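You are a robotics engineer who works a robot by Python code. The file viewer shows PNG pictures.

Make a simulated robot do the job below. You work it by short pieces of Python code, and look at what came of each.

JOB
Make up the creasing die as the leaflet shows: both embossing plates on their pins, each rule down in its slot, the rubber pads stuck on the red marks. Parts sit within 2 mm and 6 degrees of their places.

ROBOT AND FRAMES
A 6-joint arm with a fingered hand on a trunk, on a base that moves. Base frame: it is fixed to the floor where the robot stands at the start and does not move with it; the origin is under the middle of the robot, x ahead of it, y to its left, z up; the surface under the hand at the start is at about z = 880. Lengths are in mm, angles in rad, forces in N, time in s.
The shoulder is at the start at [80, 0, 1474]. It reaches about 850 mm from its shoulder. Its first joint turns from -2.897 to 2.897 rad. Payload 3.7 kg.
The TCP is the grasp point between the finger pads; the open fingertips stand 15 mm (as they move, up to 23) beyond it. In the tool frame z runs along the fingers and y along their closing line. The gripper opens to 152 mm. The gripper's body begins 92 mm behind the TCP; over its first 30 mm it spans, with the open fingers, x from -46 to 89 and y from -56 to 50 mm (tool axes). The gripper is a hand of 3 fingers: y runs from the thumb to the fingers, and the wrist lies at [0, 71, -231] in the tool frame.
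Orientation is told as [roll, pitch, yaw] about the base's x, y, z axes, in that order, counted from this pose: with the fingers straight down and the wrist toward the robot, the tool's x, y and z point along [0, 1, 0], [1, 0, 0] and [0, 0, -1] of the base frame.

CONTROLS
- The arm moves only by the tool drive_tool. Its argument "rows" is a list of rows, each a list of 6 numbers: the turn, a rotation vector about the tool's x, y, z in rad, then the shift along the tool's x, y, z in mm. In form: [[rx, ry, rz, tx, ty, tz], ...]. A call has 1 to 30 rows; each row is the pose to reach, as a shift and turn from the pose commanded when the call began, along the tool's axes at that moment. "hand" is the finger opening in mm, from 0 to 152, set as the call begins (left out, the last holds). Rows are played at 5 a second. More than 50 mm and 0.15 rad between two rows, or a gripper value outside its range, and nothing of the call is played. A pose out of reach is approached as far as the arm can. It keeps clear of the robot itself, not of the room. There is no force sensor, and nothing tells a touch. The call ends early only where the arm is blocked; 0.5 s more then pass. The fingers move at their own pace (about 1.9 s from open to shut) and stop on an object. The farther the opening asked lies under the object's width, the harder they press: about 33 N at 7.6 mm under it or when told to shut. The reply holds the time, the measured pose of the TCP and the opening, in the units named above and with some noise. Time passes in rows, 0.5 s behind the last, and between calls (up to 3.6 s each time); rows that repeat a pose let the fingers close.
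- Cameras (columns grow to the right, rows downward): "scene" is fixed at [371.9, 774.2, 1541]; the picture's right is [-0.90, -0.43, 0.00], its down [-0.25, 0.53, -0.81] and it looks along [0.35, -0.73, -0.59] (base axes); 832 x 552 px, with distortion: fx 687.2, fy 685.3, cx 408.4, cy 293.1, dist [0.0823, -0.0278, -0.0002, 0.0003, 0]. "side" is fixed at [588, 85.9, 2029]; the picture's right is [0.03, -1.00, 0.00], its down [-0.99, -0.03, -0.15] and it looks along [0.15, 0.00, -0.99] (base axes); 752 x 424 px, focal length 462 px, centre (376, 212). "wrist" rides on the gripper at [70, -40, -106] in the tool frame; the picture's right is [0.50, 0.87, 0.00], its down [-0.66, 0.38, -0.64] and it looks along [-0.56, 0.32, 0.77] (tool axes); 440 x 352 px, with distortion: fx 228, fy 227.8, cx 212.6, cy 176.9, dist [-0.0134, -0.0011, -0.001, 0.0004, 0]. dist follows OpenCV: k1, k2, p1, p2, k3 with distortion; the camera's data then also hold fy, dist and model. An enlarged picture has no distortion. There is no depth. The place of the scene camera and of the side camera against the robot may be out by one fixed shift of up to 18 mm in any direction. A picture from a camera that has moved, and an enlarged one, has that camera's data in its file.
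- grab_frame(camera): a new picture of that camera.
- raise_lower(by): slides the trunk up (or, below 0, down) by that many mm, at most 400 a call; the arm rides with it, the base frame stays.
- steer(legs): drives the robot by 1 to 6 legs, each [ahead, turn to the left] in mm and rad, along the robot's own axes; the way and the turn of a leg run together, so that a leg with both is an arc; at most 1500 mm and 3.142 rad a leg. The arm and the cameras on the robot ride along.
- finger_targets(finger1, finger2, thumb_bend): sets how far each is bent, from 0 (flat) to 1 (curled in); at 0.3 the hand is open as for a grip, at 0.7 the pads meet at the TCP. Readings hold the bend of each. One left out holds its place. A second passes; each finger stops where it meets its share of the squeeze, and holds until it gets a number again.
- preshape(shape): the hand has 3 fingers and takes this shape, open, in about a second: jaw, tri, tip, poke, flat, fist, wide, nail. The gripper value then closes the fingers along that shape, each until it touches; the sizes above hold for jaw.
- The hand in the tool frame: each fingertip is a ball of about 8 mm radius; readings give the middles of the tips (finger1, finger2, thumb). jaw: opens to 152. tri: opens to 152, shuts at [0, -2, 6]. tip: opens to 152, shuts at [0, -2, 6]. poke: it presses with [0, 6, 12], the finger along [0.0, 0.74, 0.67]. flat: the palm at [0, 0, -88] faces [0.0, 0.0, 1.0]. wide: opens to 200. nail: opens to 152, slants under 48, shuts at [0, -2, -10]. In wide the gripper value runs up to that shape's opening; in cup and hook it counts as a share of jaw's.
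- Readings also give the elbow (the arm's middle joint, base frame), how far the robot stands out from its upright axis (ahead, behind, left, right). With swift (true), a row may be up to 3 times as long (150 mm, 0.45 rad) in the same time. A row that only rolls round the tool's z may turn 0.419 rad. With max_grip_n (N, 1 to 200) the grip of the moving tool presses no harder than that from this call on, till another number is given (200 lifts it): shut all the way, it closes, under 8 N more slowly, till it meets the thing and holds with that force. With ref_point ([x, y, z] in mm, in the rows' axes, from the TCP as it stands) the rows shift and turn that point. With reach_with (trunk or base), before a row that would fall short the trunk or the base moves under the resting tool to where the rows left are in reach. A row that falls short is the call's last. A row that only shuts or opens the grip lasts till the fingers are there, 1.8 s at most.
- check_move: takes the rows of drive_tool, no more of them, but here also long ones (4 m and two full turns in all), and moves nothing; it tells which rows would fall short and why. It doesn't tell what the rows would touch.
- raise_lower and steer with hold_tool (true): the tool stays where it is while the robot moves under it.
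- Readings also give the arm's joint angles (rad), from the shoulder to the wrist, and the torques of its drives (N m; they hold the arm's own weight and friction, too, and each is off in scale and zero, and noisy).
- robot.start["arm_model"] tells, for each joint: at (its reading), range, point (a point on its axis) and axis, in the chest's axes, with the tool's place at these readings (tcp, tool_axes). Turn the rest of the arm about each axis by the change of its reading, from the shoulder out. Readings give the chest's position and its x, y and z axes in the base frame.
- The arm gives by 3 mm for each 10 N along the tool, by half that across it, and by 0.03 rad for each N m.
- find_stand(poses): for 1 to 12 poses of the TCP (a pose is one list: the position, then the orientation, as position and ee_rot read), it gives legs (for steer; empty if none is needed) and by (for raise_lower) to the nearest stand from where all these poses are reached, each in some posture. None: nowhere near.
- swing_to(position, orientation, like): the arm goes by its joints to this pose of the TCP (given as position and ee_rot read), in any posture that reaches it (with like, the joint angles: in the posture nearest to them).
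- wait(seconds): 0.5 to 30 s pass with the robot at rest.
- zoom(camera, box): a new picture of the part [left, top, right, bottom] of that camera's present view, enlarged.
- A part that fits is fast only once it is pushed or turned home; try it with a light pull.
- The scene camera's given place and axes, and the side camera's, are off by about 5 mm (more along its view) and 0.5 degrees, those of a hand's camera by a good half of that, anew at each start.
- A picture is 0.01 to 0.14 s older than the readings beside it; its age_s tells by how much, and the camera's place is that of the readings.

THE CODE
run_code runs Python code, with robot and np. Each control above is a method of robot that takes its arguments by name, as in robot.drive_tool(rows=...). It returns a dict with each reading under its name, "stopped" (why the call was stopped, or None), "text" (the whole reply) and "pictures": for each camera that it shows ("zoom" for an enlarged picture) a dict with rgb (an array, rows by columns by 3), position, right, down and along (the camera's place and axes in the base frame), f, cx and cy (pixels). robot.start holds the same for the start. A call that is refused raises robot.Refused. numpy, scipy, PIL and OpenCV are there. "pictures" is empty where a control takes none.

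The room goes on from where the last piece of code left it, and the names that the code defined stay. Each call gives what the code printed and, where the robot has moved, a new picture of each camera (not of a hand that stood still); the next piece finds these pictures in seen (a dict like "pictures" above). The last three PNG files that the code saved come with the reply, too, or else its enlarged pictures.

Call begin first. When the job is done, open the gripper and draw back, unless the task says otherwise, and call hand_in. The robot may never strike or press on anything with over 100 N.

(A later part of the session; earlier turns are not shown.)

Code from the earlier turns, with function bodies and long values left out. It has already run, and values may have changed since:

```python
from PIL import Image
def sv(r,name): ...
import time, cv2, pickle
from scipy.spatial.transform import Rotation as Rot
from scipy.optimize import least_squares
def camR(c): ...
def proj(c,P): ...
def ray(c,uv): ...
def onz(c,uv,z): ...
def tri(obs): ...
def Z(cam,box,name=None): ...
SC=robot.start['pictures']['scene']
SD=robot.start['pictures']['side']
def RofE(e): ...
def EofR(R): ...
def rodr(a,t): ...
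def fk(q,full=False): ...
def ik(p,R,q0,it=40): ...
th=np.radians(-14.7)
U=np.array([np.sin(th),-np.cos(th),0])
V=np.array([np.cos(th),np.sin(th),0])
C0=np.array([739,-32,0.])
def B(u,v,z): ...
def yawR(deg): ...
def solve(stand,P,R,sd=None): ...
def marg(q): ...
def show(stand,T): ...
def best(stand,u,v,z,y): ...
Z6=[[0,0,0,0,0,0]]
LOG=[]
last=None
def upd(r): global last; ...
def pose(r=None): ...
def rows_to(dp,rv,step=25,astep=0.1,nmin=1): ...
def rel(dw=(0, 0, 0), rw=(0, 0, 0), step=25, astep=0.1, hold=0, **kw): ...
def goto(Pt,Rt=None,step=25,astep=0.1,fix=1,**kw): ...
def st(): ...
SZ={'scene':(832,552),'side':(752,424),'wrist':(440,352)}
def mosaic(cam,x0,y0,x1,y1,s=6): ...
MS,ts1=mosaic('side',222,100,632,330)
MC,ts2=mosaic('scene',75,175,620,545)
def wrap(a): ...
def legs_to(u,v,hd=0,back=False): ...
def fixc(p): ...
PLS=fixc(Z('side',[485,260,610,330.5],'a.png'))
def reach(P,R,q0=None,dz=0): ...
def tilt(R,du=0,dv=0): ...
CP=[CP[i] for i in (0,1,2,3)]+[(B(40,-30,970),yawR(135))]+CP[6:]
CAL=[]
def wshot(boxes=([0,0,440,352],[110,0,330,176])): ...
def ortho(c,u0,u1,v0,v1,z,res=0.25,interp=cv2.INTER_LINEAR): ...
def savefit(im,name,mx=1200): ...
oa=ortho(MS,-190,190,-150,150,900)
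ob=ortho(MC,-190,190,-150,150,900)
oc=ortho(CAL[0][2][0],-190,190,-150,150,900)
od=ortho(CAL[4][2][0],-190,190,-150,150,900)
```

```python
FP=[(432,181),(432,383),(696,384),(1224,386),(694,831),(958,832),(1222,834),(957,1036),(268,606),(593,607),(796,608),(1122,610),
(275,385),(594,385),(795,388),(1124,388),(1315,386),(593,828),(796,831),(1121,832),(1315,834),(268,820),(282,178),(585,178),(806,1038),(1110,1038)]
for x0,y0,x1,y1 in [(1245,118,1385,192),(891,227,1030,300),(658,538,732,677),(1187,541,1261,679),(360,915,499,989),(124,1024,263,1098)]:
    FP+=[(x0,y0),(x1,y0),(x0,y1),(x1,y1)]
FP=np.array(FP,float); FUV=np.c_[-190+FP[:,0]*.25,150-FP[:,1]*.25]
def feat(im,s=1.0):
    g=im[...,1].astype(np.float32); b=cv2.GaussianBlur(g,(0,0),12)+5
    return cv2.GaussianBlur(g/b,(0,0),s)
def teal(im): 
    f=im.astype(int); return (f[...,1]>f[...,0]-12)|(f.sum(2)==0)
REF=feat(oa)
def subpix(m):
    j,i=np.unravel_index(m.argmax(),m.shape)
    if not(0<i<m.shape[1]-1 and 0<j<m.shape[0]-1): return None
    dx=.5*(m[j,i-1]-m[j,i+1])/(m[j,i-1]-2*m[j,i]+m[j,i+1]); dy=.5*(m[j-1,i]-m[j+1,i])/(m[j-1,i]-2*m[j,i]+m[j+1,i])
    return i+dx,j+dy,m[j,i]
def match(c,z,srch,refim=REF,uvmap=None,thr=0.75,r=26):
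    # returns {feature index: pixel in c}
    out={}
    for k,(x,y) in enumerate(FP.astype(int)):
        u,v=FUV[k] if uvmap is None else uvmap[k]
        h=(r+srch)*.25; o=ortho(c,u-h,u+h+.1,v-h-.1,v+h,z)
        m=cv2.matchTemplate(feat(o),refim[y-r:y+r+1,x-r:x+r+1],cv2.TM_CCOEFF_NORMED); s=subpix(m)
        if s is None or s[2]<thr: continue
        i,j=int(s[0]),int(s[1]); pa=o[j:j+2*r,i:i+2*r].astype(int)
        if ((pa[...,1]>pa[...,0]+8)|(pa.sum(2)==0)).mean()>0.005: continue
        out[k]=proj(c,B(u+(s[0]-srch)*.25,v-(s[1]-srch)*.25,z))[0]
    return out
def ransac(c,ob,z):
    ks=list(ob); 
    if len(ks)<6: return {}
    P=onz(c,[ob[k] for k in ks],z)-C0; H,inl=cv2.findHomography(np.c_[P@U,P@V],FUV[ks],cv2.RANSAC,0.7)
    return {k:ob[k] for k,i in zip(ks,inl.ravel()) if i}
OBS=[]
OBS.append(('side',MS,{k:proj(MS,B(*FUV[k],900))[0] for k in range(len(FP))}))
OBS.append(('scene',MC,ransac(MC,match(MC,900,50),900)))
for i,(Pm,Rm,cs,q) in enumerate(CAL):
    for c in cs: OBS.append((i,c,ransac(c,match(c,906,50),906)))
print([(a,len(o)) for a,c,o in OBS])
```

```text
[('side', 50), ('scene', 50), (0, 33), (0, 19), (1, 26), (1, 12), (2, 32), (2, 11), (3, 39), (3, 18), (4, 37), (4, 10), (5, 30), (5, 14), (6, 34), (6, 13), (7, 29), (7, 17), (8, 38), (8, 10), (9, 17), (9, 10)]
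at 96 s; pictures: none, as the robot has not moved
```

```python
def adj(c,d,fs=0):
    # d: shift (cam axes), rotvec (cam axes)
    R=camR(c); Rn=Rot.from_rotvec(d[3:6]).as_matrix().T@R
    o=dict(c); o['position']=c['position']+R.T@d[:3]; o['right'],o['down'],o['along']=Rn; o['f']=c['f']*(1+fs); return o
def wadj(c,P,d):
    # pose error about the TCP, base axes
    Q=Rot.from_rotvec(d[3:]).as_matrix(); o=dict(c); o['position']=P+d[:3]+Q@(c['position']-P); o['right'],o['down'],o['along']=camR(c)@Q.T; return o
NF=len(FP); NC=len(CAL)
def unpack(x): return x[0:6],x[6:12],x[12:18],x[18:21],x[21],x[22:22+6*NC].reshape(NC,6),x[22+6*NC:].reshape(NF,2)
def resid(x,det=False):
    dS,dC,dW,fs,zb,dp,uv=unpack(x); P=C0+uv[:,:1]*U+uv[:,1:]*V+[0,0,zb]; rr=[];D=[]
    for a,c,o in OBS:
        if not o: continue
        if a=='side': cc=adj(c,dS,fs[0]); sg=.15
        elif a=='scene': cc=adj(c,dC,fs[1]); sg=.3
        else: cc=wadj(adj(c,dW,fs[2]),CAL[a][0],dp[a]); sg=.2
        e=(proj(cc,P[list(o)])-np.array(list(o.values()))); rr.append(e.ravel()/sg); D.append((a,round(float(np.sqrt((e**2).mean())),2)))
    if det: return D
    rr+=[dS/[15,15,15,.01,.01,.01],dC/[15,15,15,.01,.01,.01],dW/[3,3,3,.006,.006,.006],fs/0.003,(dp/[.7,.7,.7,.002,.002,.002]).ravel()]
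    return np.concatenate(rr)
x0=np.r_[np.zeros(21),905,np.zeros(6*NC),FUV.ravel()]
t=time.time(); s=least_squares(resid,x0,loss='soft_l1',x_scale='jac',max_nfev=40); print(time.time()-t,s.cost)
dS,dC,dW,fs,zb,dp,uv=unpack(s.x); np.set_printoptions(precision=4)
print(dS,dC,dW,fs,zb,sep='\n'); print(dp); print(resid(s.x,True))
cov=np.linalg.inv(s.jac.T@s.jac); print(np.sqrt(np.diag(cov))[:22]); print(uv[:12])
```

```text
40.763038873672485 186.20457016980959
[-0.0476 -0.1112  1.7351  0.0002 -0.0001  0.0013]
[  3.4118   5.1962 -10.5584   0.0079   0.0026  -0.004 ]
[-0.7578 -0.1486 -2.0191  0.0017 -0.0011  0.0006]
[ 0.0012  0.0032 -0.0014]
904.6968129483857
[[ 0.0315 -4.9522  0.1997 -0.0022  0.0021  0.0007]
 [ 2.7014 -6.0792  1.4956  0.0012  0.0007  0.0003]
 [ 2.4359 -5.0059 -0.4248  0.0015  0.0028 -0.0001]
 [ 2.9922 -8.6477  0.328   0.0017  0.0003  0.0001]
 [-2.3867 -3.5466  0.0293 -0.0019  0.0003  0.0014]
 [ 0.3066 -3.9228  0.3842 -0.0003  0.0008  0.0007]
 [-3.68   -4.4689  0.8554 -0.0009  0.0014  0.0008]
 [-0.2006 -2.9578  1.2326 -0.001   0.0005  0.0009]
 [-1.296  -7.4813 -1.5034 -0.0017  0.0021 -0.0017]
 [-1.3733 -3.6759  0.7258 -0.0009  0.0002  0.0011]]
[('side', 0.07), ('scene', 0.4), (0, 0.05), (0, 0.05), (1, 0.05), (1, 0.06), (2, 0.04), (2, 0.05), (3, 0.05), (3, 0.07), (4, 0.05), (4, 0.13), (5, 0.07), (5, 0.05), (6, 0.04), (6, 0.05), (7, 0.06), (7, 0.05), (8, 0.06), (8, 0.09), (9, 0.05), (9, 0.04)]
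[4.293  3.1908 9.3143 0.002  0.0018 0.0033 4.0496 3.3583 9.7025 0.0005 0.0027 0.002  1.9405 2.0876 2.9101 0.0009 0.0023 0.0026 0.0033 0.0031 0.0008 3.0384]
[[ -82.2875  103.5254]
 [ -82.3167   53.3693]
 [ -16.7316   53.022 ]
 [ 114.3782   52.3048]
 [ -17.332   -57.9644]
 [  48.1962  -58.3299]
 [ 113.7183  -58.9353]
 [  47.8754 -108.9738]
 [-123.0756   -1.9346]
 [ -42.3536   -2.3124]
 [   8.0651   -2.6505]
 [  88.9956   -3.2774]]
at 96 s; pictures: none, as the robot has not moved
```

```python
def gn(fun,x,it=8,eps=None):
    x=x.copy()
    for k in range(it):
        r=fun(x); J=np.empty((len(r),len(x)))
        for i in range(len(x)):
            h=1e-5; y=x.copy(); y[i]+=h; J[:,i]=(fun(y)-r)/h
        dx=np.linalg.lstsq(J,-r,rcond=None)[0]; x+=dx
        if np.abs(dx).max()<2e-3: break
    return x,J,fun(x)
xs,J,r=gn(resid,s.x,6); print((r**2).sum()/2)
dS,dC,dW,fs,zb,dp,uv=unpack(xs)
print(dS,dC,dW,fs,zb,sep='\n'); print(dp); print(resid(xs,True))
cov=np.linalg.inv(J.T@J); print(np.sqrt(np.diag(cov))[:22]); print(uv[:12])
for Pm,Rm,cs,q in CAL: print(Rm.T@(cs[0]['position']-Pm))
```

```text
65.93149511848893
[-11.7908   1.1781  11.3236   0.0026   0.0014   0.0018]
[-3.2042 18.5908 -5.9538  0.0105  0.0029 -0.0032]
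[ 1.8801 -0.1022  6.8389  0.0041 -0.0007  0.0013]
[-0.     -0.0005 -0.0019]
897.604553127532
[[-0.135  -0.2181 -0.0629 -0.0018  0.0008  0.0003]
 [ 0.377   0.1148  1.2282  0.0008 -0.0009 -0.0002]
 [ 0.1201  1.1886 -0.6477  0.0009  0.0011 -0.0006]
 [-0.1329 -1.016   0.1197  0.0003 -0.0012 -0.0005]
 [-0.4994  0.6653 -0.1974 -0.0007 -0.0007  0.0011]
 [-0.0312  0.7726  0.1064  0.0005 -0.0002  0.0007]
 [-0.9242 -0.5693  0.2804  0.0001  0.0003  0.    ]
 [ 0.7623 -0.2425 -0.7823 -0.     -0.0007  0.0001]
 [ 0.4962 -1.2269 -0.4247 -0.0009  0.0009 -0.0019]
 [-0.0249  0.4719  0.4304 -0.     -0.0008  0.0006]]
[('side', 0.04), ('scene', 0.14), (0, 0.05), (0, 0.05), (1, 0.05), (1, 0.05), (2, 0.04), (2, 0.06), (3, 0.05), (3, 0.06), (4, 0.05), (4, 0.11), (5, 0.06), (5, 0.05), (6, 0.05), (6, 0.05), (7, 0.06), (7, 0.06), (8, 0.05), (8, 0.07), (9, 0.05), (9, 0.05)]
[1.8115 2.031  5.4768 0.0017 0.0015 0.0026 2.4346 1.2145 4.9978 0.0002 0.0022 0.0016 0.6408 0.9376 1.1042 0.0007 0.0018 0.0021 0.0029 0.002  0.0007 1.4003]
[[ -92.5093  103.0397]
 [ -92.5963   52.8893]
 [ -27.0618   52.5161]
 [ 103.9804   51.7498]
 [ -27.7855  -58.4237]
 [  37.702   -58.8187]
 [ 103.1789  -59.444 ]
 [  37.3197 -109.4474]
 [-133.3988   -2.3916]
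 [ -52.7328   -2.7819]
 [  -2.3455   -3.1386]
 [  78.5478   -3.8005]]
[  69.7358  -39.0479 -106.0221]
[  70.1796  -40.3741 -103.6   ]
[  70.3705  -41.6517 -106.3254]
[  71.0109  -40.1505 -105.157 ]
[  70.6228  -41.2879 -105.3415]
[  69.3807  -39.2533 -105.3014]
[  69.8043  -41.4003 -105.8774]
[  70.9037  -39.7057 -107.0033]
[  71.131   -38.6094 -106.9493]
[  68.5809  -40.0426 -106.0401]
at 96 s; pictures: none, as the robot has not moved
```

```python
TC=[wadj(adj(cs[0],dW,fs[2]),Pm,dp[i]) for i,(Pm,Rm,cs,q) in enumerate(CAL)]
def handeye(poses,TC):
    def f(x):
        rr=[]
        for (P,R),c in zip(poses,TC):
            Rc=R@Rot.from_rotvec(x[3:6]).as_matrix()
            rr.append(np.r_[P+R@x[:3]+x[6:9]-c['position'],300*Rot.from_matrix(camR(c).T@Rc.T).as_rotvec()])
        return np.concatenate(rr)
    x=np.r_[70,-40,-106,Rot.from_matrix(poses[0][1].T@camR(TC[0]).T).as_rotvec(),0,0,0]
    x,J,r=gn(f,x); return x,r.reshape(-1,6)
x,r=handeye([(c[0],c[1]) for c in CAL],TC); print(x); print(r, r.std(0))
x,r=handeye([(c[2][0]['position'],camR(c[2][0]).T) for c in CAL],TC); print(x); print(r.std(0))
chest=[l for l in LOG if 'chest position' in l][-1]
Rb=Rot.from_euler('z',-0.2575).as_matrix()
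fkp=[(Rb@fk(np.array(c[3]))[0]+[290,230,1473.8],Rb@fk(np.array(c[3]))[1]) for c in CAL]
x,r=handeye(fkp,TC); print(x); print(r.std(0))
x,r=handeye(CP,TC); print(x); print(r,r.std(0))
print([ (c[2][0]['position']-c[2][1]['position']) for c in CAL])
```

```text
[  66.9102  -36.814  -101.2469   -0.6302   -0.3629    1.0045   -0.5612    0.418    -0.8208]
[[-0.2388 -1.084  -0.3793  0.6478 -0.0592 -0.0744]
 [-0.4579  0.0148  0.9753  0.1028 -0.2717 -0.0277]
 [ 0.1307  0.1255 -0.0035 -0.4084  0.5247  0.0623]
 [ 0.5947  0.375   0.5299  0.4205 -0.634  -0.3237]
 [ 0.3833  0.7736  0.5657 -0.1615  0.335  -0.1154]
 [-0.6038 -1.5336  0.479  -0.4719 -0.3192 -0.1474]
 [ 0.2223  1.7184 -0.3492 -0.3454  0.144   0.2251]
 [ 0.2074  0.4714 -0.4321 -0.0423 -0.5178 -0.1573]
 [ 1.0214  0.167  -0.673  -0.1061  0.2334 -0.0596]
 [-1.2593 -1.0281 -0.7129  0.1605  0.0052  0.4059]] [0.6221 0.9242 0.5653 0.343  0.3579 0.1973]
[ 1.9281 -0.7154  7.8607  0.0042 -0.0008  0.0013 -0.1109 -0.1395  1.1652]
[0.4138 0.6896 0.5354 0.2327 0.239  0.2364]
[  66.5238  -36.7485 -101.65     -0.6297   -0.3645    1.0072   -1.4514   -0.1134   -1.0344]
[0.399  0.2744 0.233  0.1392 0.3801 0.1561]
[  66.2835  -37.6343 -104.3664   -0.6302   -0.3635    1.0049   -1.3335    0.9832   -3.7947]
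[[-0.9404 -0.5313 -0.9071  0.0808 -0.0484  1.5591]
 [-0.7061 -3.2375 -0.579   0.1724 -0.1807 -2.3302]
 [-1.5065  1.7526  0.853   0.5307  0.3877  0.4591]
 [ 1.7447  0.5216 -0.4378  0.0638  1.0734 -0.2884]
 [-1.1519  1.2853  1.6454  0.1251 -0.0706  0.1625]
 [-0.9216  0.2166 -0.8337 -0.2624  0.0684  1.0782]
 [ 1.1957 -2.2351  1.7417  1.0604  0.0932  0.4458]
 [ 1.1558  2.1066 -0.8562 -0.1534  0.0163  0.28  ]
 [-0.1749 -0.1135 -0.5959 -1.1091 -1.9292 -0.9346]
 [ 1.3049  0.2346 -0.0304  0.4257  0.2467 -0.1361]] [1.1564 1.5908 0.9799 0.5365 0.716  1.0249]
[array([0., 0., 0.]), array([0., 0., 0.]), array([0., 0., 0.]), array([0., 0., 0.]), array([0., 0., 0.]), array([0., 0., 0.]), array([0., 0., 0.]), array([0., 0., 0.]), array([0., 0., 0.]), array([0., 0., 0.])]
at 96 s; pictures: none, as the robot has not moved
```

```python
CH=[np.array([290,230,1473.8]),-0.2575]
def fkw(q):
    Rb=Rot.from_euler('z',CH[1]).as_matrix(); p,R=fk(np.array(q)); 
    u_,_,vt=np.linalg.svd(R); return Rb@p+CH[0],Rb@(u_@vt)
def mountcam(c,P,R,m,fs=0):
    o=dict(c); o['position']=P+R@m[:3]; o['right'],o['down'],o['along']=(R@Rot.from_rotvec(m[3:]).as_matrix()).T; o['f']=c['f']*(1+fs); return o
m0=np.array([66.5,-36.7,-101.6,-0.6297,-0.3645,1.0072]); fkp=[fkw(c[3]) for c in CAL]
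def resid2(x,det=False):
    dS,dC,dW,fs,zb,dp,uv=unpack(x); P=C0+uv[:,:1]*U+uv[:,1:]*V+[0,0,zb]; rr=[];D=[]
    for a,c,o in OBS:
        if not o: continue
        if a=='side': cc=adj(c,dS,fs[0]); sg=.1
        elif a=='scene': cc=adj(c,dC,fs[1]); sg=.2
        else: cc=wadj(mountcam(c,*fkp[a],m0+dW,fs[2]),fkp[a][0],dp[a]); sg=.08
        e=(proj(cc,P[list(o)])-np.array(list(o.values()))); rr.append(e.ravel()/sg); D.append((a,round(float(np.sqrt((e**2).mean())),2)))
    if det: return D
    rr+=[dS/[15,15,15,.01,.01,.01],dC/[15,15,15,.01,.01,.01],dW/[5,5,5,.01,.01,.01],fs/0.003,(dp/[.3,.3,.3,.001,.001,.001]).ravel()]
    return np.concatenate(rr)
x=xs.copy(); x[12:18]=0; x[22:22+6*NC]=0
xs2,J,r=gn(resid2,x,6); print((r**2).sum()/2,len(r)-len(x))
dS,dC,dW,fs,zb,dp,uv=unpack(xs2)
print(dS,dC,m0+dW,fs,zb,sep='\n'); print(dp)
cov=np.linalg.inv(J.T@J); print(np.sqrt(np.diag(cov))[:22]); print(uv[:12]); print(uv[11,0]-uv[8,0],uv[0,1]-uv[7,1])
```

```text
255.50306025547522 997
[-10.5601   0.4192  18.2261   0.0026   0.0008  -0.002 ]
[-0.8865 16.7898  1.2971  0.0105 -0.0002 -0.0054]
[  65.9602  -36.4485 -101.247    -0.6302   -0.3632    1.0037]
[-0.0004 -0.0007 -0.0021]
899.5930636727402
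[[-0.0909 -0.0968 -0.0836  0.      0.0004  0.0001]
 [-0.4409 -0.0266 -0.3066  0.0003  0.0016  0.0004]
 [ 0.5806 -0.1269  0.3564 -0.0007 -0.0009  0.0005]
 [-0.1472  0.2206 -0.0334 -0.0002  0.0003 -0.001 ]
 [ 0.2545 -0.1334  0.1118 -0.0003 -0.0005 -0.    ]
 [-0.1549  0.2325 -0.2749  0.0011  0.0007  0.0009]
 [-0.7071  0.3806 -0.2095  0.0001  0.0019 -0.0004]
 [ 0.1899 -0.2739  0.4713 -0.0001 -0.0013 -0.0005]
 [ 0.1538  0.108  -0.0851  0.0003 -0.0002  0.0001]
 [ 0.3626 -0.2916  0.0668 -0.0003 -0.0013 -0.0001]]
[0.9767 1.1135 3.7828 0.0009 0.0008 0.0015 1.3361 0.565  2.679  0.0002 0.0012 0.0009 0.2856 0.2982 0.6192 0.0004 0.0006 0.0014 0.0029 0.0015 0.0003 0.6431]
[[ -92.8619  102.9827]
 [ -92.7521   53.2116]
 [ -27.6938   53.0906]
 [ 102.3855   52.8165]
 [ -27.9917  -57.0241]
 [  37.0094  -57.1746]
 [ 101.9995  -57.5473]
 [  36.8235 -107.4294]
 [-133.0336   -1.8158]
 [ -52.9602   -1.8952]
 [  -2.9461   -2.0591]
 [  77.3507   -2.4153]]
210.38433161864822 210.41218300474821
at 96 s; pictures: none, as the robot has not moved
```

```python
from scipy.ndimage import map_coordinates, gaussian_filter1d, gaussian_filter
ZB=899.6
cS=adj(MS,dS,fs[0]); cC=adj(MC,dC,fs[1]); MW=m0+dW; fW=fs[2]
o=ortho(cS,-190,190,-150,150,ZB,0.1,cv2.INTER_CUBIC).astype(np.float32); g=o[...,1]
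bg=cv2.medianBlur(o[...,1].astype(np.uint8),101).astype(np.float32)
def blobs(mask,amin):
    n,lab,stt,cen=cv2.connectedComponentsWithStats(mask.astype(np.uint8)); out=[]
    for i in range(1,n):
        if stt[i,4]<amin: continue
        ys,xs_=np.nonzero(lab==i); out.append((np.array([-190+xs_.mean()*.1,150-ys.mean()*.1]),np.c_[-190+xs_*.1,150-ys*.1]))
    return out
m=(g<0.58*bg)&(o[...,0]<0.7*cv2.medianBlur(o[...,0].astype(np.uint8),101)); m=cv2.morphologyEx(m.astype(np.uint8),cv2.MORPH_OPEN,np.ones((13,13)))
segs=[]
for c,p in blobs(m,2500):
    if abs(c[0])<160 and abs(c[1])<125:
        w=np.sqrt(12*np.linalg.eigvalsh(np.cov(p.T))); segs.append(c); print(np.round(c,2),np.round(w,2))
red=(o[...,0]>2.0*o[...,1])&(o[...,0]>140)
red=cv2.morphologyEx(red.astype(np.uint8),cv2.MORPH_CLOSE,np.ones((5,5)))
for c,p in blobs(red,5000): print('red',np.round(c,2),np.round(np.ptp(p,axis=0),1))
```

```text
[-112.62  103.33] [ 2.17 33.06]
[-73.16 103.24] [ 2.18 32.95]
[-112.6    53.25] [ 2.19 32.97]
[-73.23  53.16] [ 2.19 33.06]
[-40.05  53.09] [ 2.18 18.01]
[-15.65  53.05] [ 2.2  17.99]
[90.14 52.83] [ 2.24 18.02]
[114.48  52.78] [ 2.27 17.95]
[-133.02   25.53] [ 2.21 48.07]
[-52.94  25.33] [ 2.19 48.02]
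[-2.87 25.12] [ 2.22 48.06]
[77.25 25.1 ] [ 2.23 48.33]
[-133.16  -29.01] [ 2.22 48.21]
[-53.08 -29.23] [ 2.21 47.98]
[ -3.01 -29.32] [ 2.23 47.91]
[ 77.11 -29.56] [ 2.23 47.92]
[-40.3  -57.05] [ 2.2 17.9]
[-15.95 -57.1 ] [ 2.24 17.92]
[ 17.41 -57.17] [ 2.24 33.06]
[ 56.78 -57.26] [ 2.23 33.24]
[ 89.74 -57.33] [ 2.24 18.09]
[114.3 -57.4] [ 2.29 18.06]
[  17.01 -107.24] [ 2.24 33.25]
[  56.55 -107.34] [ 2.27 33.22]
red [124.66 109.75] [35.8 19.7]
red [37.33 82.72] [35.7 19.7]
red [-27.92  -1.99] [19.7 35.7]
red [102.41  -2.25] [19.7 35.7]
red [-93.2  -86.83] [35.7 19.7]
red [-151.38 -114.  ] [35.7 19.7]
at 96 s; pictures: none, as the robot has not moved
```

```python
C0=C0-2.94*U-2.10*V; th=th-0.0023
U=np.array([np.sin(th),-np.cos(th),0]); V=np.array([np.cos(th),np.sin(th),0]); W=np.array([0,0,1.])
BM=np.array([U,V,W])
def toB(P): return (np.array(P)-C0)@BM.T
def frB(p): return np.array(p,float)@BM+C0
SLOT={'L1':(-130,0,'v',102),'L2':(-50,0,'v',102),'L3':(0,0,'v',102),'L4':(80,0,'v',102),
'M1':(-90,105,'u',72),'M2':(-90,55,'u',72),'M3':(40,-55,'u',72),'M4':(40,-105,'u',72),
'S1':(-25,55,'u',42),'S2':(-25,-55,'u',42),'S3':(105,55,'u',42),'S4':(105,-55,'u',42)}
MARK={'TR':(127.2,112,'u'),'T':(40,84.85,'u'),'C':(-25,0,'v'),'R':(105.1,0,'v'),'B':(-90,-84.85,'u'),'BL':(-148,-112.1,'u')}
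OUT=[(-130,-55),(-146,-48),(-146,48),(-130,58),(-130,108),(-122,124),(-58,124),(-50,108),(-50,60),(-44,88),(-8,88),(0,55),(80,55),(88,88),(124,88),(130,55),(130,-55),(124,-88),(86,-88),(80,-60),(80,-108),(72,-124),(8,-124),(0,-108),(0,-60),(-6,-88),(-42,-88),(-50,-55),(-130,-55)]
LINES=[] # name,a,b,width
for n,(u,v,ax,L) in SLOT.items():
    d=np.array([1.,0]) if ax=='u' else np.array([0,1.]); c=np.array([u,v],float)
    for s_ in (-1,1): LINES.append([n,c+s_*d*5,c+s_*d*(L/2-2),2.4])
for n,(u,v,ax) in MARK.items():
    a,b=(17,9) if ax=='u' else (9,17); c=np.array([u,v],float)
    for s_ in (-1,1):
        LINES.append([n,c+[-a+2.5,s_*b],c+[a-2.5,s_*b],1.7]); LINES.append([n,c+[s_*a,-b+2.5],c+[s_*a,b-2.5],1.7])
for a,b in zip(OUT[:-1],OUT[1:]):
    a=np.array(a,float);b=np.array(b,float);d=(b-a)/np.linalg.norm(b-a)
    ta=12 if tuple(np.abs(a))[1]==60 else 3; tb=12 if tuple(np.abs(b))[1]==60 else 3
    LINES.append(['o',a+ta*d,b-tb*d,0.5])
def samples(skip=(),sp=2.5):
    S=[]
    for i,(n,a,b,w) in enumerate(LINES):
        if n in skip: continue
        L=np.linalg.norm(b-a); d=(b-a)/L
        for t in np.linspace(0,L,max(2,int(L/sp))): S.append((*(a+t*d),-d[1],d[0],w,i))
    return np.array(S)
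def samp(img,px): return map_coordinates(img,[px[...,1],px[...,0]],order=1,mode='constant',cval=np.nan)
def findlines(c,S,rng):
    im=c['rgb'].astype(np.float32); ts=np.arange(-rng-3,rng+3.01,0.05)
    p0=frB(np.c_[S[:,:2],np.full(len(S),ZB)]); px0=proj(c,p0); H,Wd=im.shape[:2]
    dep=(p0-c['position'])@camR(c)[2]
    ins=(px0[:,0]>3)&(px0[:,0]<Wd-4)&(px0[:,1]>3)&(px0[:,1]<H-4)&(dep>20); out=[]
    for s in S[ins]:
        n=s[2:4]; tg=np.array([n[1],-n[0]])
        q=s[:2]+ts[:,None,None]*n+np.array([-.8,-.4,0,.4,.8])[None,:,None]*tg
        px=proj(c,frB(np.c_[q.reshape(-1,2),np.full(q.size//2,ZB)])).reshape(len(ts),5,2)
        g=samp(im[...,1],px).mean(1); rr=samp(im[...,0],px).mean(1); bl=samp(im[...,2],px).mean(1)
        if np.isnan(g).any(): continue
        nn=proj(c,frB([[*s[:2],ZB],[*(s[:2]+tg),ZB],[*(s[:2]+n),ZB]])); tt=nn[1]-nn[0]; tt/=np.linalg.norm(tt); ppm=abs(tt[0]*(nn[2]-nn[0])[1]-tt[1]*(nn[2]-nn[0])[0])
        if ppm<1.2: continue
        gs=gaussian_filter1d(g,s[4]/0.05/3); k=int(3/0.05); j=k+np.argmin(gs[k:-k]); h=int((s[4]/2+min(1.7,0.4+2/ppm))/0.05)
        if j-h-4<0 or j+h+5>len(g): continue
        a=g[j-h-4:j-h+1].mean(); b=g[j+h:j+h+5].mean(); lo=g[j-h:j+h+1].min(); hi=min(a,b)
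        if abs(a-b)>0.12*hi or lo>hi*(0.92 if s[4]<1 else 0.7): continue
        if not all(1.05*g[x]<rr[x]<1.6*g[x] and bl[x]<g[x]*0.92 for x in (j-h-2,j+h+2)): continue
        seg=g[j-h:j+h+1]; lev=(hi+lo)/2 if s[4]<2 else hi-0.4*(hi-lo); ii=np.nonzero(seg<lev)[0]; i0,i1=ii[0],ii[-1]
        if i0==0 or i1==len(seg)-1: continue
        e0=i0-(lev-seg[i0])/(seg[i0-1]-seg[i0]); e1=i1+(lev-seg[i1])/(seg[i1+1]-seg[i1]); wd=(e1-e0)*.05
        if abs(wd-s[4])>0.5+(1.5/ppm if s[4]<1 else 0.3/ppm): continue
        off=ts[j-h]+(e0+e1)/2*.05
        out.append((*proj(c,frB([*(s[:2]+off*n),ZB]))[0],*s,ppm,off,wd))
    return np.array(out).reshape(-1,11)
def lineres(c,F):
    p=toB(onz(c,F[:,:2],ZB)); return ((p[:,:2]-F[:,2:4])*F[:,4:6]).sum(1)
F=findlines(cS,samples(),1.5); print(len(F),len(samples()))
for i,l in enumerate(LINES):
    m=F[:,7]==i
    if m.sum()>1: print(l[0],np.round(l[1],0),m.sum(),np.round([F[m,9][:3].mean(),F[m,9][-3:].mean(),F[m,10].mean()],2),end=' | ' if i%3<2 else '\n')
```

```text
836 836
L1 [-130.   -5.] 17 [-0.16 -0.16  2.43] | L1 [-130.    5.] 17 [0.16 0.15 2.42] | L2 [-50.  -5.] 17 [-0.07 -0.07  2.43]
L2 [-50.   5.] 17 [0.06 0.06 2.4 ] | L3 [ 0. -5.] 17 [-0.02 -0.02  2.44] | L3 [0. 5.] 17 [-0.01 -0.01  2.42]
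L4 [80. -5.] 17 [0.11 0.12 2.38] | L4 [80.  5.] 17 [-0.12 -0.13  2.37] | M1 [-95. 105.] 11 [-0.18 -0.18  2.36]
M1 [-85. 105.] 11 [0.18 0.18 2.35] | M2 [-95.  55.] 11 [-0.11 -0.11  2.4 ] | M2 [-85.  55.] 11 [0.12 0.12 2.4 ]
M3 [ 35. -55.] 11 [0.02 0.01 2.37] | M3 [ 45. -55.] 11 [-0.01 -0.02  2.39] | M4 [  35. -105.] 11 [0.09 0.09 2.32]
M4 [  45. -105.] 11 [-0.1  -0.1   2.33] | S1 [-30.  55.] 5 [-0.12 -0.12  2.4 ] | S1 [-20.  55.] 5 [0.12 0.12 2.4 ]
S2 [-30. -55.] 5 [0.02 0.02 2.36] | S2 [-20. -55.] 5 [-0.02 -0.02  2.37] | S3 [100.  55.] 5 [-0.15 -0.15  2.41]
S3 [110.  55.] 5 [0.15 0.15 2.41] | S4 [100. -55.] 5 [0.01 0.01 2.39] | S4 [110. -55.] 5 [-0.02 -0.03  2.39]
TR [113. 103.] 11 [0.23 0.22 1.89] | TR [110. 106.] 5 [-0.03 -0.03  1.93] | TR [113. 121.] 11 [0.24 0.25 1.85]
TR [144. 106.] 5 [-0.1  -0.09  1.88] | T [26. 76.] 11 [0.3  0.31 1.88] | T [23. 78.] 5 [-0.07 -0.07  1.87]
T [26. 94.] 11 [0.35 0.36 1.87] | T [57. 78.] 5 [-0.13 -0.13  1.87] | C [-32. -17.] 5 [0.03 0.03 1.87]
C [-34. -14.] 11 [0.03 0.02 1.87] | C [-32.  17.] 5 [0.08 0.08 1.89] | C [-16. -14.] 11 [-0.   -0.01  1.85]
R [ 99. -17.] 5 [0.03 0.04 1.85] | R [ 96. -14.] 11 [-0.06 -0.07  1.88] | R [99. 17.] 5 [0.09 0.09 1.88]
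R [114. -14.] 11 [-0.1  -0.11  1.86] | B [-104.  -94.] 11 [-0.22 -0.21  1.87] | B [-107.  -91.] 5 [0.13 0.12 1.87]
B [-104.  -76.] 11 [-0.2  -0.2   1.89] | B [-73. -91.] 5 [0.08 0.08 1.88] | BL [-162. -121.] 11 [-0.01 -0.01  1.85]
BL [-165. -119.] 5 [0.19 0.19 1.86] | BL [-162. -103.] 11 [0.03 0.02 1.85] | BL [-131. -119.] 5 [0.15 0.15 1.86]
o [-133.  -54.] 4 [0.08 0.08 0.6 ] | o [-146.  -45.] 36 [0.19 0.18 0.6 ] | o [-143.   50.] 5 [0.16 0.17 0.73]
o [-130.   61.] 17 [0.16 0.15 0.6 ] | o [-129.  111.] 4 [0.21 0.22 0.63] | o [-119.  124.] 23 [0.22 0.24 0.66]
o [-57. 121.] 4 [0.04 0.04 0.62] | o [-50. 105.] 13 [-0.05 -0.06  0.61] | o [-47.  72.] 5 [0.08 0.08 0.62]
o [-41.  88.] 12 [0.17 0.17 0.71] | o [-7. 85.] 11 [0.03 0.03 0.6 ] | o [ 3. 55.] 29 [0.13 0.15 0.68]
o [81. 58.] 11 [-0.09 -0.1   0.61] | o [91. 88.] 12 [0.2  0.2  0.71] | o [125.  85.] 11 [0.24 0.23 0.6 ]
o [130.  52.] 41 [0.21 0.18 0.61] | o [129. -58.] 11 [0.18 0.18 0.61] | o [121. -88.] 12 [0.08 0.07 0.63]
o [ 85. -85.] 5 [-0.08 -0.07  0.59] | o [ 80. -72.] 13 [0.09 0.09 0.62] | o [  79. -111.] 4 [0.14 0.14 0.61]
o [  69. -124.] 23 [0.13 0.12 0.66] | o [   7. -121.] 4 [0.07 0.07 0.6 ] | o [   0. -105.] 13 [0.02 0.02 0.61]
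o [ -3. -72.] 5 [-0.02 -0.02  0.59] | o [ -9. -88.] 12 [0.07 0.07 0.59] | o [-43. -85.] 11 [0.08 0.09 0.57]
o [-53. -55.] 29 [0.02 0.03 0.59] |
at 96 s; pictures: none, as the robot has not moved
```

```python
newM={'TR':(127.15,112.1,'u'),'T':(40,85,'u'),'C':(-25,0,'v'),'R':(105,0,'v'),'B':(-90,-85,'u'),'BL':(-148,-112,'u')}
for l in LINES:
    if l[0] in MARK: d=np.array(newM[l[0]][:2])-np.array(MARK[l[0]][:2]); l[1]=l[1]+d; l[2]=l[2]+d; l[3]=1.85
MARK=newM
def irls(fun,x,it=6,c=2.5):
    w=None
    for k in range(it):
        r=fun(x); J=np.array([(fun(x+np.eye(len(x))[i]*1e-5)-r)/1e-5 for i in range(len(x))]).T
        cc=c*max(1,np.median(np.abs(r))*1.5); w=1/np.sqrt(1+(r/cc)**2)**2 ; w=np.sqrt(w)
        x=x+np.linalg.lstsq(J*w[:,None],-r*w,rcond=None)[0]
    return x,fun(x),J*w[:,None]
def fitfixed(c):
    F=findlines(c,samples(),1.5)
    x,r,J=irls(lambda x:np.r_[lineres(adj(c,x),F)/0.04,x/[5,5,5,.005,.005,.005]],np.zeros(6))
    print(len(F),x,np.std(r[:-6])*.04); return adj(c,x)
cS=fitfixed(cS); cC=fitfixed(cC)
SKIP=set()
def wcam(c,P,R): return mountcam(c,P,R,MW,fW)
def padd(P,R,d): return P+d[:3],Rot.from_rotvec(d[3:]).as_matrix()@R
def locate(cs,P,R,rngs=(3,0.8),verb=False,ret=False):
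    S=samples(SKIP); P0,R0_=P,R; x=np.zeros(6)
    for rng in rngs:
        Fs=[findlines(wcam(c,*padd(P0,R0_,x)),S,rng) for c in cs]
        def f(x):
            Pn,Rn=padd(P0,R0_,x)
            return np.concatenate([lineres(wcam(c,Pn,Rn),F)/(0.03+0.1/F[:,8]) for c,F in zip(cs,Fs) if len(F)]+[x/[1,1,1,.002,.002,.002]])
        x,r,J=irls(f,x)
    sd=np.sqrt(np.diag(np.linalg.inv(J.T@J)))
    if verb: print('locate n',[len(F) for F in Fs],'d',np.round(x[:3]@BM.T,2),np.round(x[3:]@BM.T*1000,1),'med',round(np.median(np.abs(r)),2),'sd',np.round(sd[:3],2))
    if ret: return padd(P0,R0_,x),Fs
    return padd(P0,R0_,x)
t=time.time(); LOC=[locate(c[2],*fkw(c[3]),verb=True,ret=True) for c in CAL]; print(time.time()-t)
def f(x):
    rr=[]
    for i,(c,(pr,Fs)) in enumerate(zip(CAL,LOC)):
        d=x[13+6*i:19+6*i]; P,R=fkw(c[3]); P,R=padd(P,R,x[7:13]*[1,1,1,0,0,1]); P,R=padd(P,R,d)
        for cc,F in zip(c[2],Fs): rr.append(lineres(mountcam(cc,P,R,x[:6],x[6]),F)/(0.03+0.1/F[:,8]))
        rr.append(d/[.3,.3,.3,.001,.001,.001])
    rr.append(x[7:13]/[3,3,3,1,1,.003]); return np.concatenate(rr)
x,r,J=irls(f,np.r_[MW,fW,np.zeros(66)],4); print(x[:13],np.median(np.abs(r))); print(x[13:].reshape(-1,6).std(0))
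```

```text
836 [ 0.8274  0.0391  1.369  -0.     -0.0006 -0.    ] 0.020240207459593203
836 [ 0.2009 -0.047   1.33   -0.0001 -0.0002 -0.    ] 0.044441253510110086
locate n [99, 345] d [ 0.11 -0.01 -0.42] [-0.6  0.9  0.5] med 0.17 sd [0.04 0.03 0.02]
locate n [159, 176] d [ 0.16 -0.4  -0.51] [-1.8  0.8  0.9] med 0.25 sd [0.03 0.02 0.02]
locate n [167, 201] d [-0.14  0.58  0.07] [1.9 0.6 0.9] med 0.29 sd [0.02 0.02 0.02]
locate n [93, 328] d [-0.19 -0.07 -0.37] [-0.1  0.9 -0.2] med 0.16 sd [0.04 0.03 0.02]
locate n [165, 220] d [-0.08  0.24 -0.28] [1.1 1.  0.7] med 0.2 sd [0.02 0.02 0.01]
locate n [111, 266] d [-0.2  -0.17 -0.54] [-1.1  2.   1.2] med 0.2 sd [0.02 0.03 0.02]
locate n [104, 240] d [-0.22 -0.88 -0.53] [-1.2  1.1 -0.1] med 0.21 sd [0.03 0.02 0.02]
locate n [81, 298] d [0.08 0.22 0.22] [ 1.3  0.7 -0.2] med 0.23 sd [0.02 0.02 0.02]
locate n [170, 255] d [-0.18  0.02 -0.44] [1.  1.6 0.6] med 0.22 sd [0.03 0.04 0.02]
locate n [198, 179] d [ 0.16  0.36 -0.14] [1.1 0.3 0.1] med 0.19 sd [0.02 0.02 0.02]
18.89429545402527
[  65.9915  -36.533  -101.3042   -0.6312   -0.3635    1.0038   -0.0019   -0.0196    0.0504   -0.4276    0.       -0.        0.0006] 0.20479204808867646
[0.377  0.1947 0.2488 0.0006 0.0012 0.0004]
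at 96 s; pictures: none, as the robot has not moved
```

```python
MW=x[:6].copy(); fW=x[6]; CH[0]=CH[0]+x[7:10]
def fixcam(p,ref,ref0):
    # put a new enlarged picture of a fixed camera into the calibrated frame
    c=fixc(p) if 'fixed' not in p else dict(p)
    c['position']=ref['position']; c['right'],c['down'],c['along']=ref['right'],ref['down'],ref['along']; c['f']=p['f']*ref['f']/ref0['f']; return c
k=3270/2324
pts={'rackN_FR':((967,844),(667,583)),'rackN_NR':((1252,1027),(578,875)),'rackN_FL':((370,1254),(159,433)),'rackN_NL':((660,1506),(59,718)),
'rackF_FR':((637,632),(788,200)),'rackF_NR':((873,784),(702,478)),'rackF_FL':((49,969),(291,56)),'rackF_NL':((280,1171),(195,330)),
'N1a':((463,1185),(199,467)),'N1b':((697,1383),(117,704)),'N2a':((566,1114),(276,491)),'N2b':((802,1301),(197,728)),'N3a':((730,1097),(331,584)),'N3b':((827,1171),(301,681)),
'N4a':((824,1031),(413,607)),'N4b':((920,1102),(382,705)),'N5a':((878,945),(504,596)),'N5b':((1044,1059),(451,765)),'N6a':((963,886),(584,620)),'N6b':((1129,993),(531,789)),
'F1a':((159,927),(319,117)),'F1b':((295,1041),(265,277)),'F2a':((233,849),(407,106)),'F2b':((425,1001),(332,336)),'F3a':((383,835),(463,196)),'F3b':((462,895),(433,291)),
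'F4a':((475,781),(541,218)),'F4b':((555,838),(512,314)),'F5a':((508,692),(642,174)),'F5b':((702,824),(569,404)),'F6a':((619,662),(709,230)),'F6b':((756,751),(659,394)),
'sun_h1':((1957,284),(1823,1077)),'sun_h2':((2091,293),(1869,1212)),'cup_h1':((2055,211),(2020,1135)),'sun_TL':((1933,284),(1810,1055)),'sun_BL':((2061,332),(1775,1201)),'sun_BR':((2114,292),(1884,1233)),
'pin1':((1205,590),(1008,615)),'pin2':((1359,603),(1047,744)),'pin3':((1441,434),(1317,706)),'pin4':((1585,445),(1359,836)),
'padF1':((1650,159),(1940,690)),'padF2':((1728,111),(2083,732)),'padF3':((1801,67),(2228,774)),'padN1':((1752,199),(1907,821)),'padN2':((1829,149),(2052,864)),'padN3':((1901,103),(2197,907)),
'trayNL':((1771,283),(1783,884)),'trayFL':((1531,185),(1858,584)),'stand':((1871,328),(1753,1005))}
TP={}
for n,(a,b) in pts.items():
    P,e=tri([(cC,np.array(a)*k),(cS,b)]); TP[n]=toB(P); print(n,np.round(toB(P)-[0,0,ZB],1),np.round(e[0],1))
```

```text
rackN_FR [-242.8   -2.9   -5.5] 0.1
rackN_NR [-241.6 -126.8   -6.8] 0.6
rackN_FL [-462.7   -2.9   -5.5] 0.3
rackN_NL [-462.  -127.4   -5.2] 0.4
rackF_FR [-243.1  166.8   -5.3] 0.1
rackF_NR [-242.3   43.3   -6.5] 0.0
rackF_FL [-462.8  167.3   -6. ] 0.1
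rackF_NL [-462.4   42.5   -5.5] 0.1
N1a [-437.5  -13.9    8.8] 0.2
N1b [-437.4 -115.4    8.8] 0.4
N2a [-403.9  -14.7    9.9] 0.1
N2b [-403.2 -115.5    9.3] 0.2
N3a [-370.1  -44.8   10.3] 0.0
N3b [-369.4  -85.6    8.9] 0.0
N4a [-335.5  -44.2    9.5] 0.2
N4b [-335.3  -85.5    8.4] 0.0
N5a [-301.8  -29.4    9.8] 0.1
N5b [-301.2 -100.5    8.9] 0.1
N6a [-267.8  -29.6   10. ] 0.2
N6b [-267.2 -100.8    9.9] 0.1
F1a [-437.8  140.6    9.9] 0.1
F1b [-437.2   69.2    8.7] 0.2
F2a [-404.2  155.5    9.7] 0.2
F2b [-403.2   53.8    9. ] 0.4
F3a [-370.   125.4    9.8] 0.0
F3b [-369.5   83.7    9.2] 0.4
F4a [-336.1  125.5    9.9] 0.2
F4b [-335.4   83.7    9.4] 0.3
F5a [-302.   155.5    9.8] 0.1
F5b [-301.3   54.2    9.3] 0.1
F6a [-268.2  140.4   10. ] 0.2
F6b [-267.4   68.8    9.6] 0.3
sun_h1 [257.  -62.1  -0.8] 0.0
sun_h2 [ 286.9 -108.1   -0.7] 0.0
cup_h1 [337.  -61.9  -0.6] 0.1
sun_TL [249.8 -55.2  -0.3] 0.1
sun_BL [ 250.2 -114.8    0.4] 0.2
sun_BR [ 294.7 -114.3   -1.3] 0.1
pin1 [-105.2   22.6    5.2] 0.2
pin2 [-75.3 -23.4   5.1] 0.2
pin3 [24.5 22.6  5.4] 0.2
pin4 [ 54.6 -23.2   5.1] 0.2
padF1 [266.7 103.2  -5.1] 0.2
padF2 [326.2 102.9  -4.4] 0.3
padF3 [386.5 103.2  -5.2] 0.2
padN1 [266.3  47.3  -4.8] 0.1
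padN2 [326.2  47.1  -4.5] 0.1
padN3 [386.1  47.1  -4.9] 0.1
trayNL [227.4   9.8 -15.1] 0.3
trayFL [226.9 139.1 -14.6] 0.1
stand [228.1 -40.6 -17.4] 0.0
at 96 s; pictures: none, as the robot has not moved
```

```python
def cur(): return fkw(last['joint angles'])
pose=lambda r=None: cur()
def Bz(u,v,z): return frB([u,v,ZB+z])
def pB(P): return toB(P)-[0,0,ZB]
def st():
    r=last; P,R=cur(); e=EofR(R)
    print('t',r['time'],'uvz',np.round(pB(P),2),'yaw',round(np.degrees(wrap(e[2]-th)),2),'tilt',np.round(np.degrees(BM@R[:,2])[:2],2),'w',r['grip_width'],'q',r['joint angles'],'tips',r['fingertips'])
def reach(P,R,q0=None,dz=0):
    Rb=Rot.from_euler('z',CH[1]).as_matrix(); o=CH[0]+[0,0,dz]
    q,ok=ik(Rb.T@(np.array(P)-o),Rb.T@R,np.array(last['joint angles']) if q0 is None else q0)
    return q,ok,(round(marg(q),2) if ok else -1)
def boxat(cam,P,s=6):
    c={'scene':SC,'side':SD}[cam]; ref={'scene':cC,'side':cS}[cam]; cc=dict(c); cc.update({k:ref[k] for k in('position','right','down','along')})
    x,y=proj(cc,P)[0]; Wd,H=SZ[cam]; w,h=Wd/s,H/s; x=min(max(x-w/2,0),Wd-w); y=min(max(y-h/2,0),H-h); return [x,y,x+w,y+h]
def shot(cam,P,s=6,name=None):
    p=Z(cam,boxat(cam,P,s),name); return fixcam(p,*{'scene':(cC,MC),'side':(cS,MS)}[cam])
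Pt=Bz(-100,0,90); vdir=cC['position']-Pt; vdir/=np.linalg.norm(vdir); print(toB(cC['position']),BM@vdir)
rad=np.cross(W,vdir); rad/=np.linalg.norm(rad); zt=np.cross(rad,vdir); zt*=-np.sign(zt[2])
for sg in (1,-1):
  for nm,a in (('f1',30),('f2',150),('th',270)):
    e1=sg*rad; e2=np.cross(zt,e1); a=np.radians(a); xt=np.cos(a)*e1-np.sin(a)*e2; R=np.c_[xt,np.cross(zt,xt),zt]
    print(sg,nm,np.round(np.degrees(EofR(R)-[0,0,th])),reach(Pt,R))
```

```text
[-688.7259 -563.557  1525.8995] [-0.6034 -0.5776  0.5497]
1 f1 [-18. -28. 168.] (array([ 0.2532,  0.5105,  0.    ,  1.2809,  0.2527, -1.5762, -2.9813]), True, np.float64(0.02))
1 f2 [-18.  28. -81.] (array([ 0.3223,  0.8222,  0.    ,  0.4976,  1.6658, -2.0071, -2.8095]), False, -1)
1 th [33.  0. 44.] (array([ 0.1401,  1.0821,  0.    ,  0.0349, -0.2559, -1.8562, -1.1011]), False, -1)
-1 f1 [ 18.  28. -12.] (array([ 0.2529,  1.0838,  0.    ,  0.0595,  0.262 , -1.9102, -0.0527]), False, -1)
-1 f2 [ 18. -28.  99.] (array([ 0.1332,  0.662 ,  0.    ,  1.0042, -0.2919, -1.8299, -2.094 ]), True, np.float64(0.18))
-1 th [ -33.   -0. -136.] (array([ 0.3848,  0.9431,  0.    ,  0.4349,  0.8982, -1.4803, -3.002 ]), False, -1)
at 96 s; pictures: none, as the robot has not moved
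```

```python
e1=-rad; e2=np.cross(zt,e1); a=np.radians(150); xt=np.cos(a)*e1-np.sin(a)*e2; Rp=np.c_[xt,np.cross(zt,xt),zt]
goto(Bz(-60,20,90),yawR(120),fix=0,hand=14); goto(Pt,Rp,fix=0); upd(robot.wait(seconds=0.5)); st()
def planeview(c,o,ex,ey,x0,x1,y0,y1,res=0.1,grid=10):
    xs=np.arange(x0,x1,res); ys=np.arange(y0,y1,res); xx,yy=np.meshgrid(xs,ys)
    px=proj(c,o+xx.reshape(-1,1)*ex+yy.reshape(-1,1)*ey).reshape(len(ys),len(xs),2).astype(np.float32)
    im=cv2.remap(c['rgb'],px[...,0],px[...,1],cv2.INTER_CUBIC)
    if grid:
        ov=im.copy()
        for g in np.arange(np.ceil(x0/grid)*grid,x1,grid): i=int(round((g-x0)/res)); cv2.line(ov,(i,0),(i,len(ys)),(255,255,0),1); cv2.putText(im,str(int(g)),(i+2,12),0,.4,(255,255,255)); cv2.putText(ov,str(int(g)),(i+2,12),0,.4,(255,255,255))
        for g in np.arange(np.ceil(y0/grid)*grid,y1,grid): i=int(round((g-y0)/res)); cv2.line(ov,(0,i),(len(xs),i),(255,255,0),1); cv2.putText(im,str(int(g)),(2,i-2),0,.4,(255,255,255)); cv2.putText(ov,str(int(g)),(2,i-2),0,.4,(255,255,255))
        im=cv2.addWeighted(im,.6,ov,.4,0)
    return im
P,R=cur(); c=shot('scene',P-25*R[:,2]); er=R@np.array([-np.cos(np.pi/6),.5,0])
im=planeview(c,P,er,R[:,2],-50,70,-70,25); 
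cv2.circle(im,(int((15+50)/.1),int((6+70)/.1)),80,(255,0,0),1); savefit(im,'a.png')
Z('wrist',[140,90,280,202],'b.png')
```

```text
t 99.7 uvz [-100.99   -0.84   89.75] yaw 99.17 tilt [-22.93 -21.94] w 13.7 q [0.133, 0.661, 0.0, 1.004, -0.288, -1.831, -2.096] tips [[12.3, 8.5, 5.4], [-12.6, 8.5, 6.4], [0.3, -15.3, 5.9]]
at 100 s; pictures: scene, wrist, side, a.png, b.png
```

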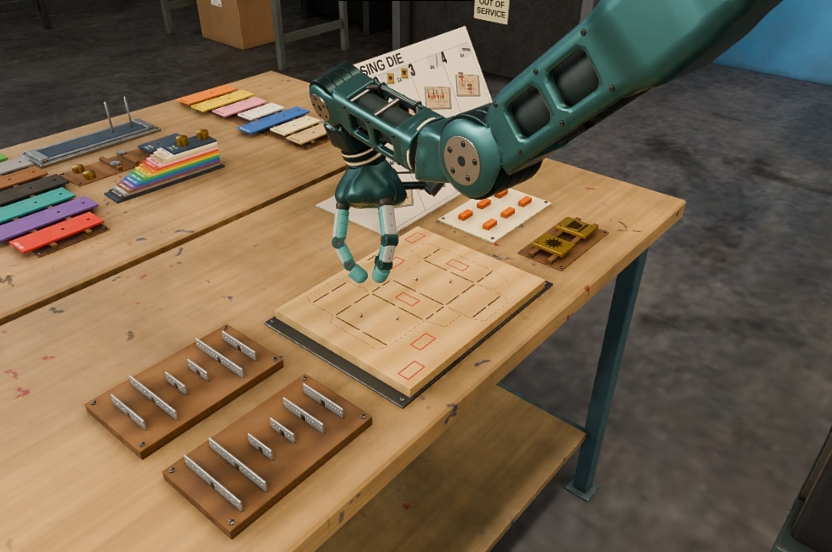

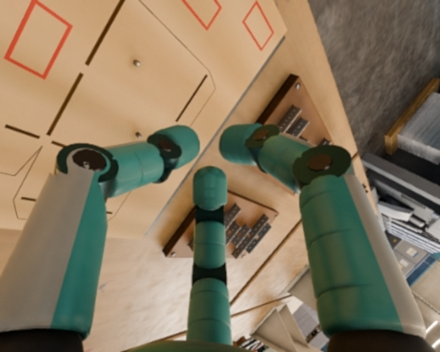

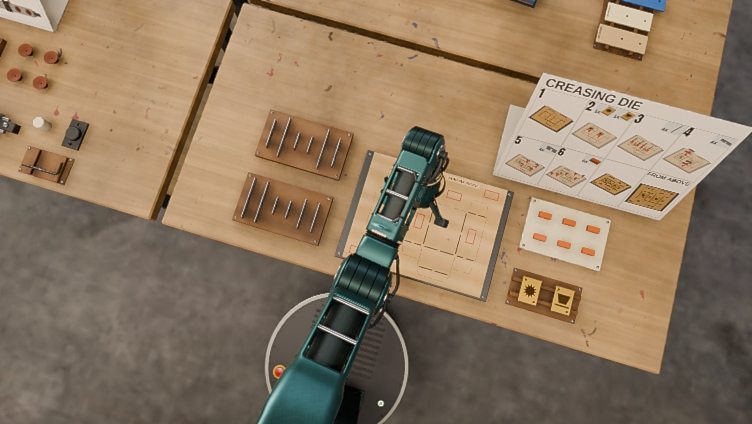

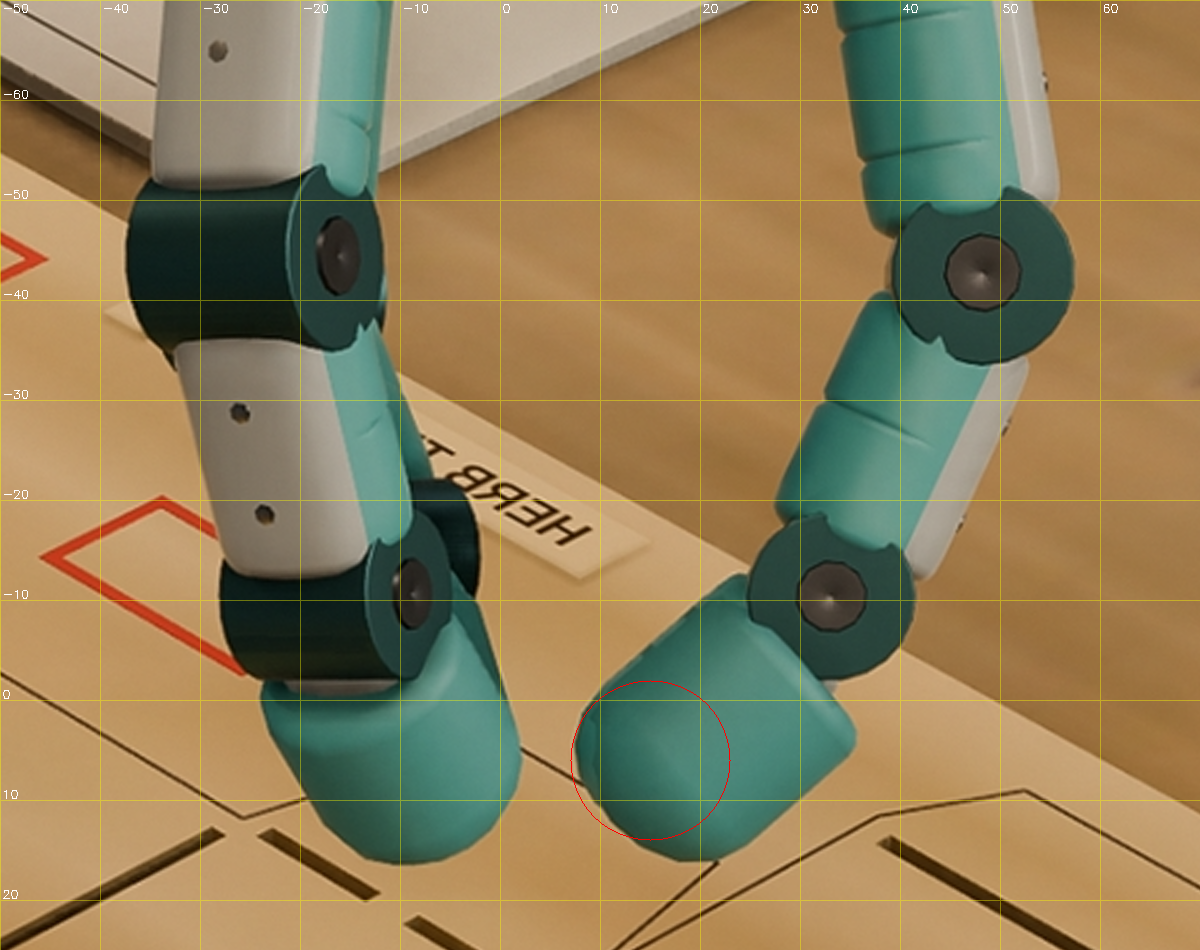

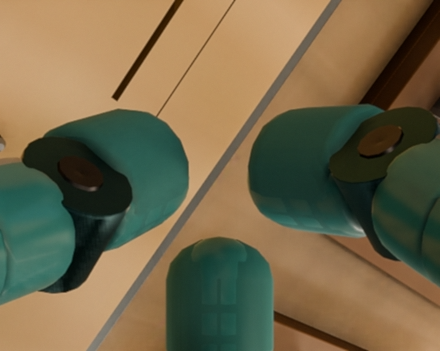

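```python
cP=fixcam({**PLS,'fixed':1},cS,MS)
a=planeview(cP,Bz(0,0,-0.6),U,-V,220,400,35,135,res=0.15)
savefit(a,'a.png')
b=planeview(cC,Bz(250,0,0),-V,-W,45,125,-8,22,res=0.08,grid=5)
c2=planeview(cC,Bz(-105,23,0),np.cross(vdir,W)/np.linalg.norm(np.cross(vdir,W)),-W,-10,10,-12,6,res=0.04,grid=2)
savefit(b,'b.png'); savefit(c2,'c.png')
```

```text
at 100 s; pictures: a.png, b.png, c.png
```

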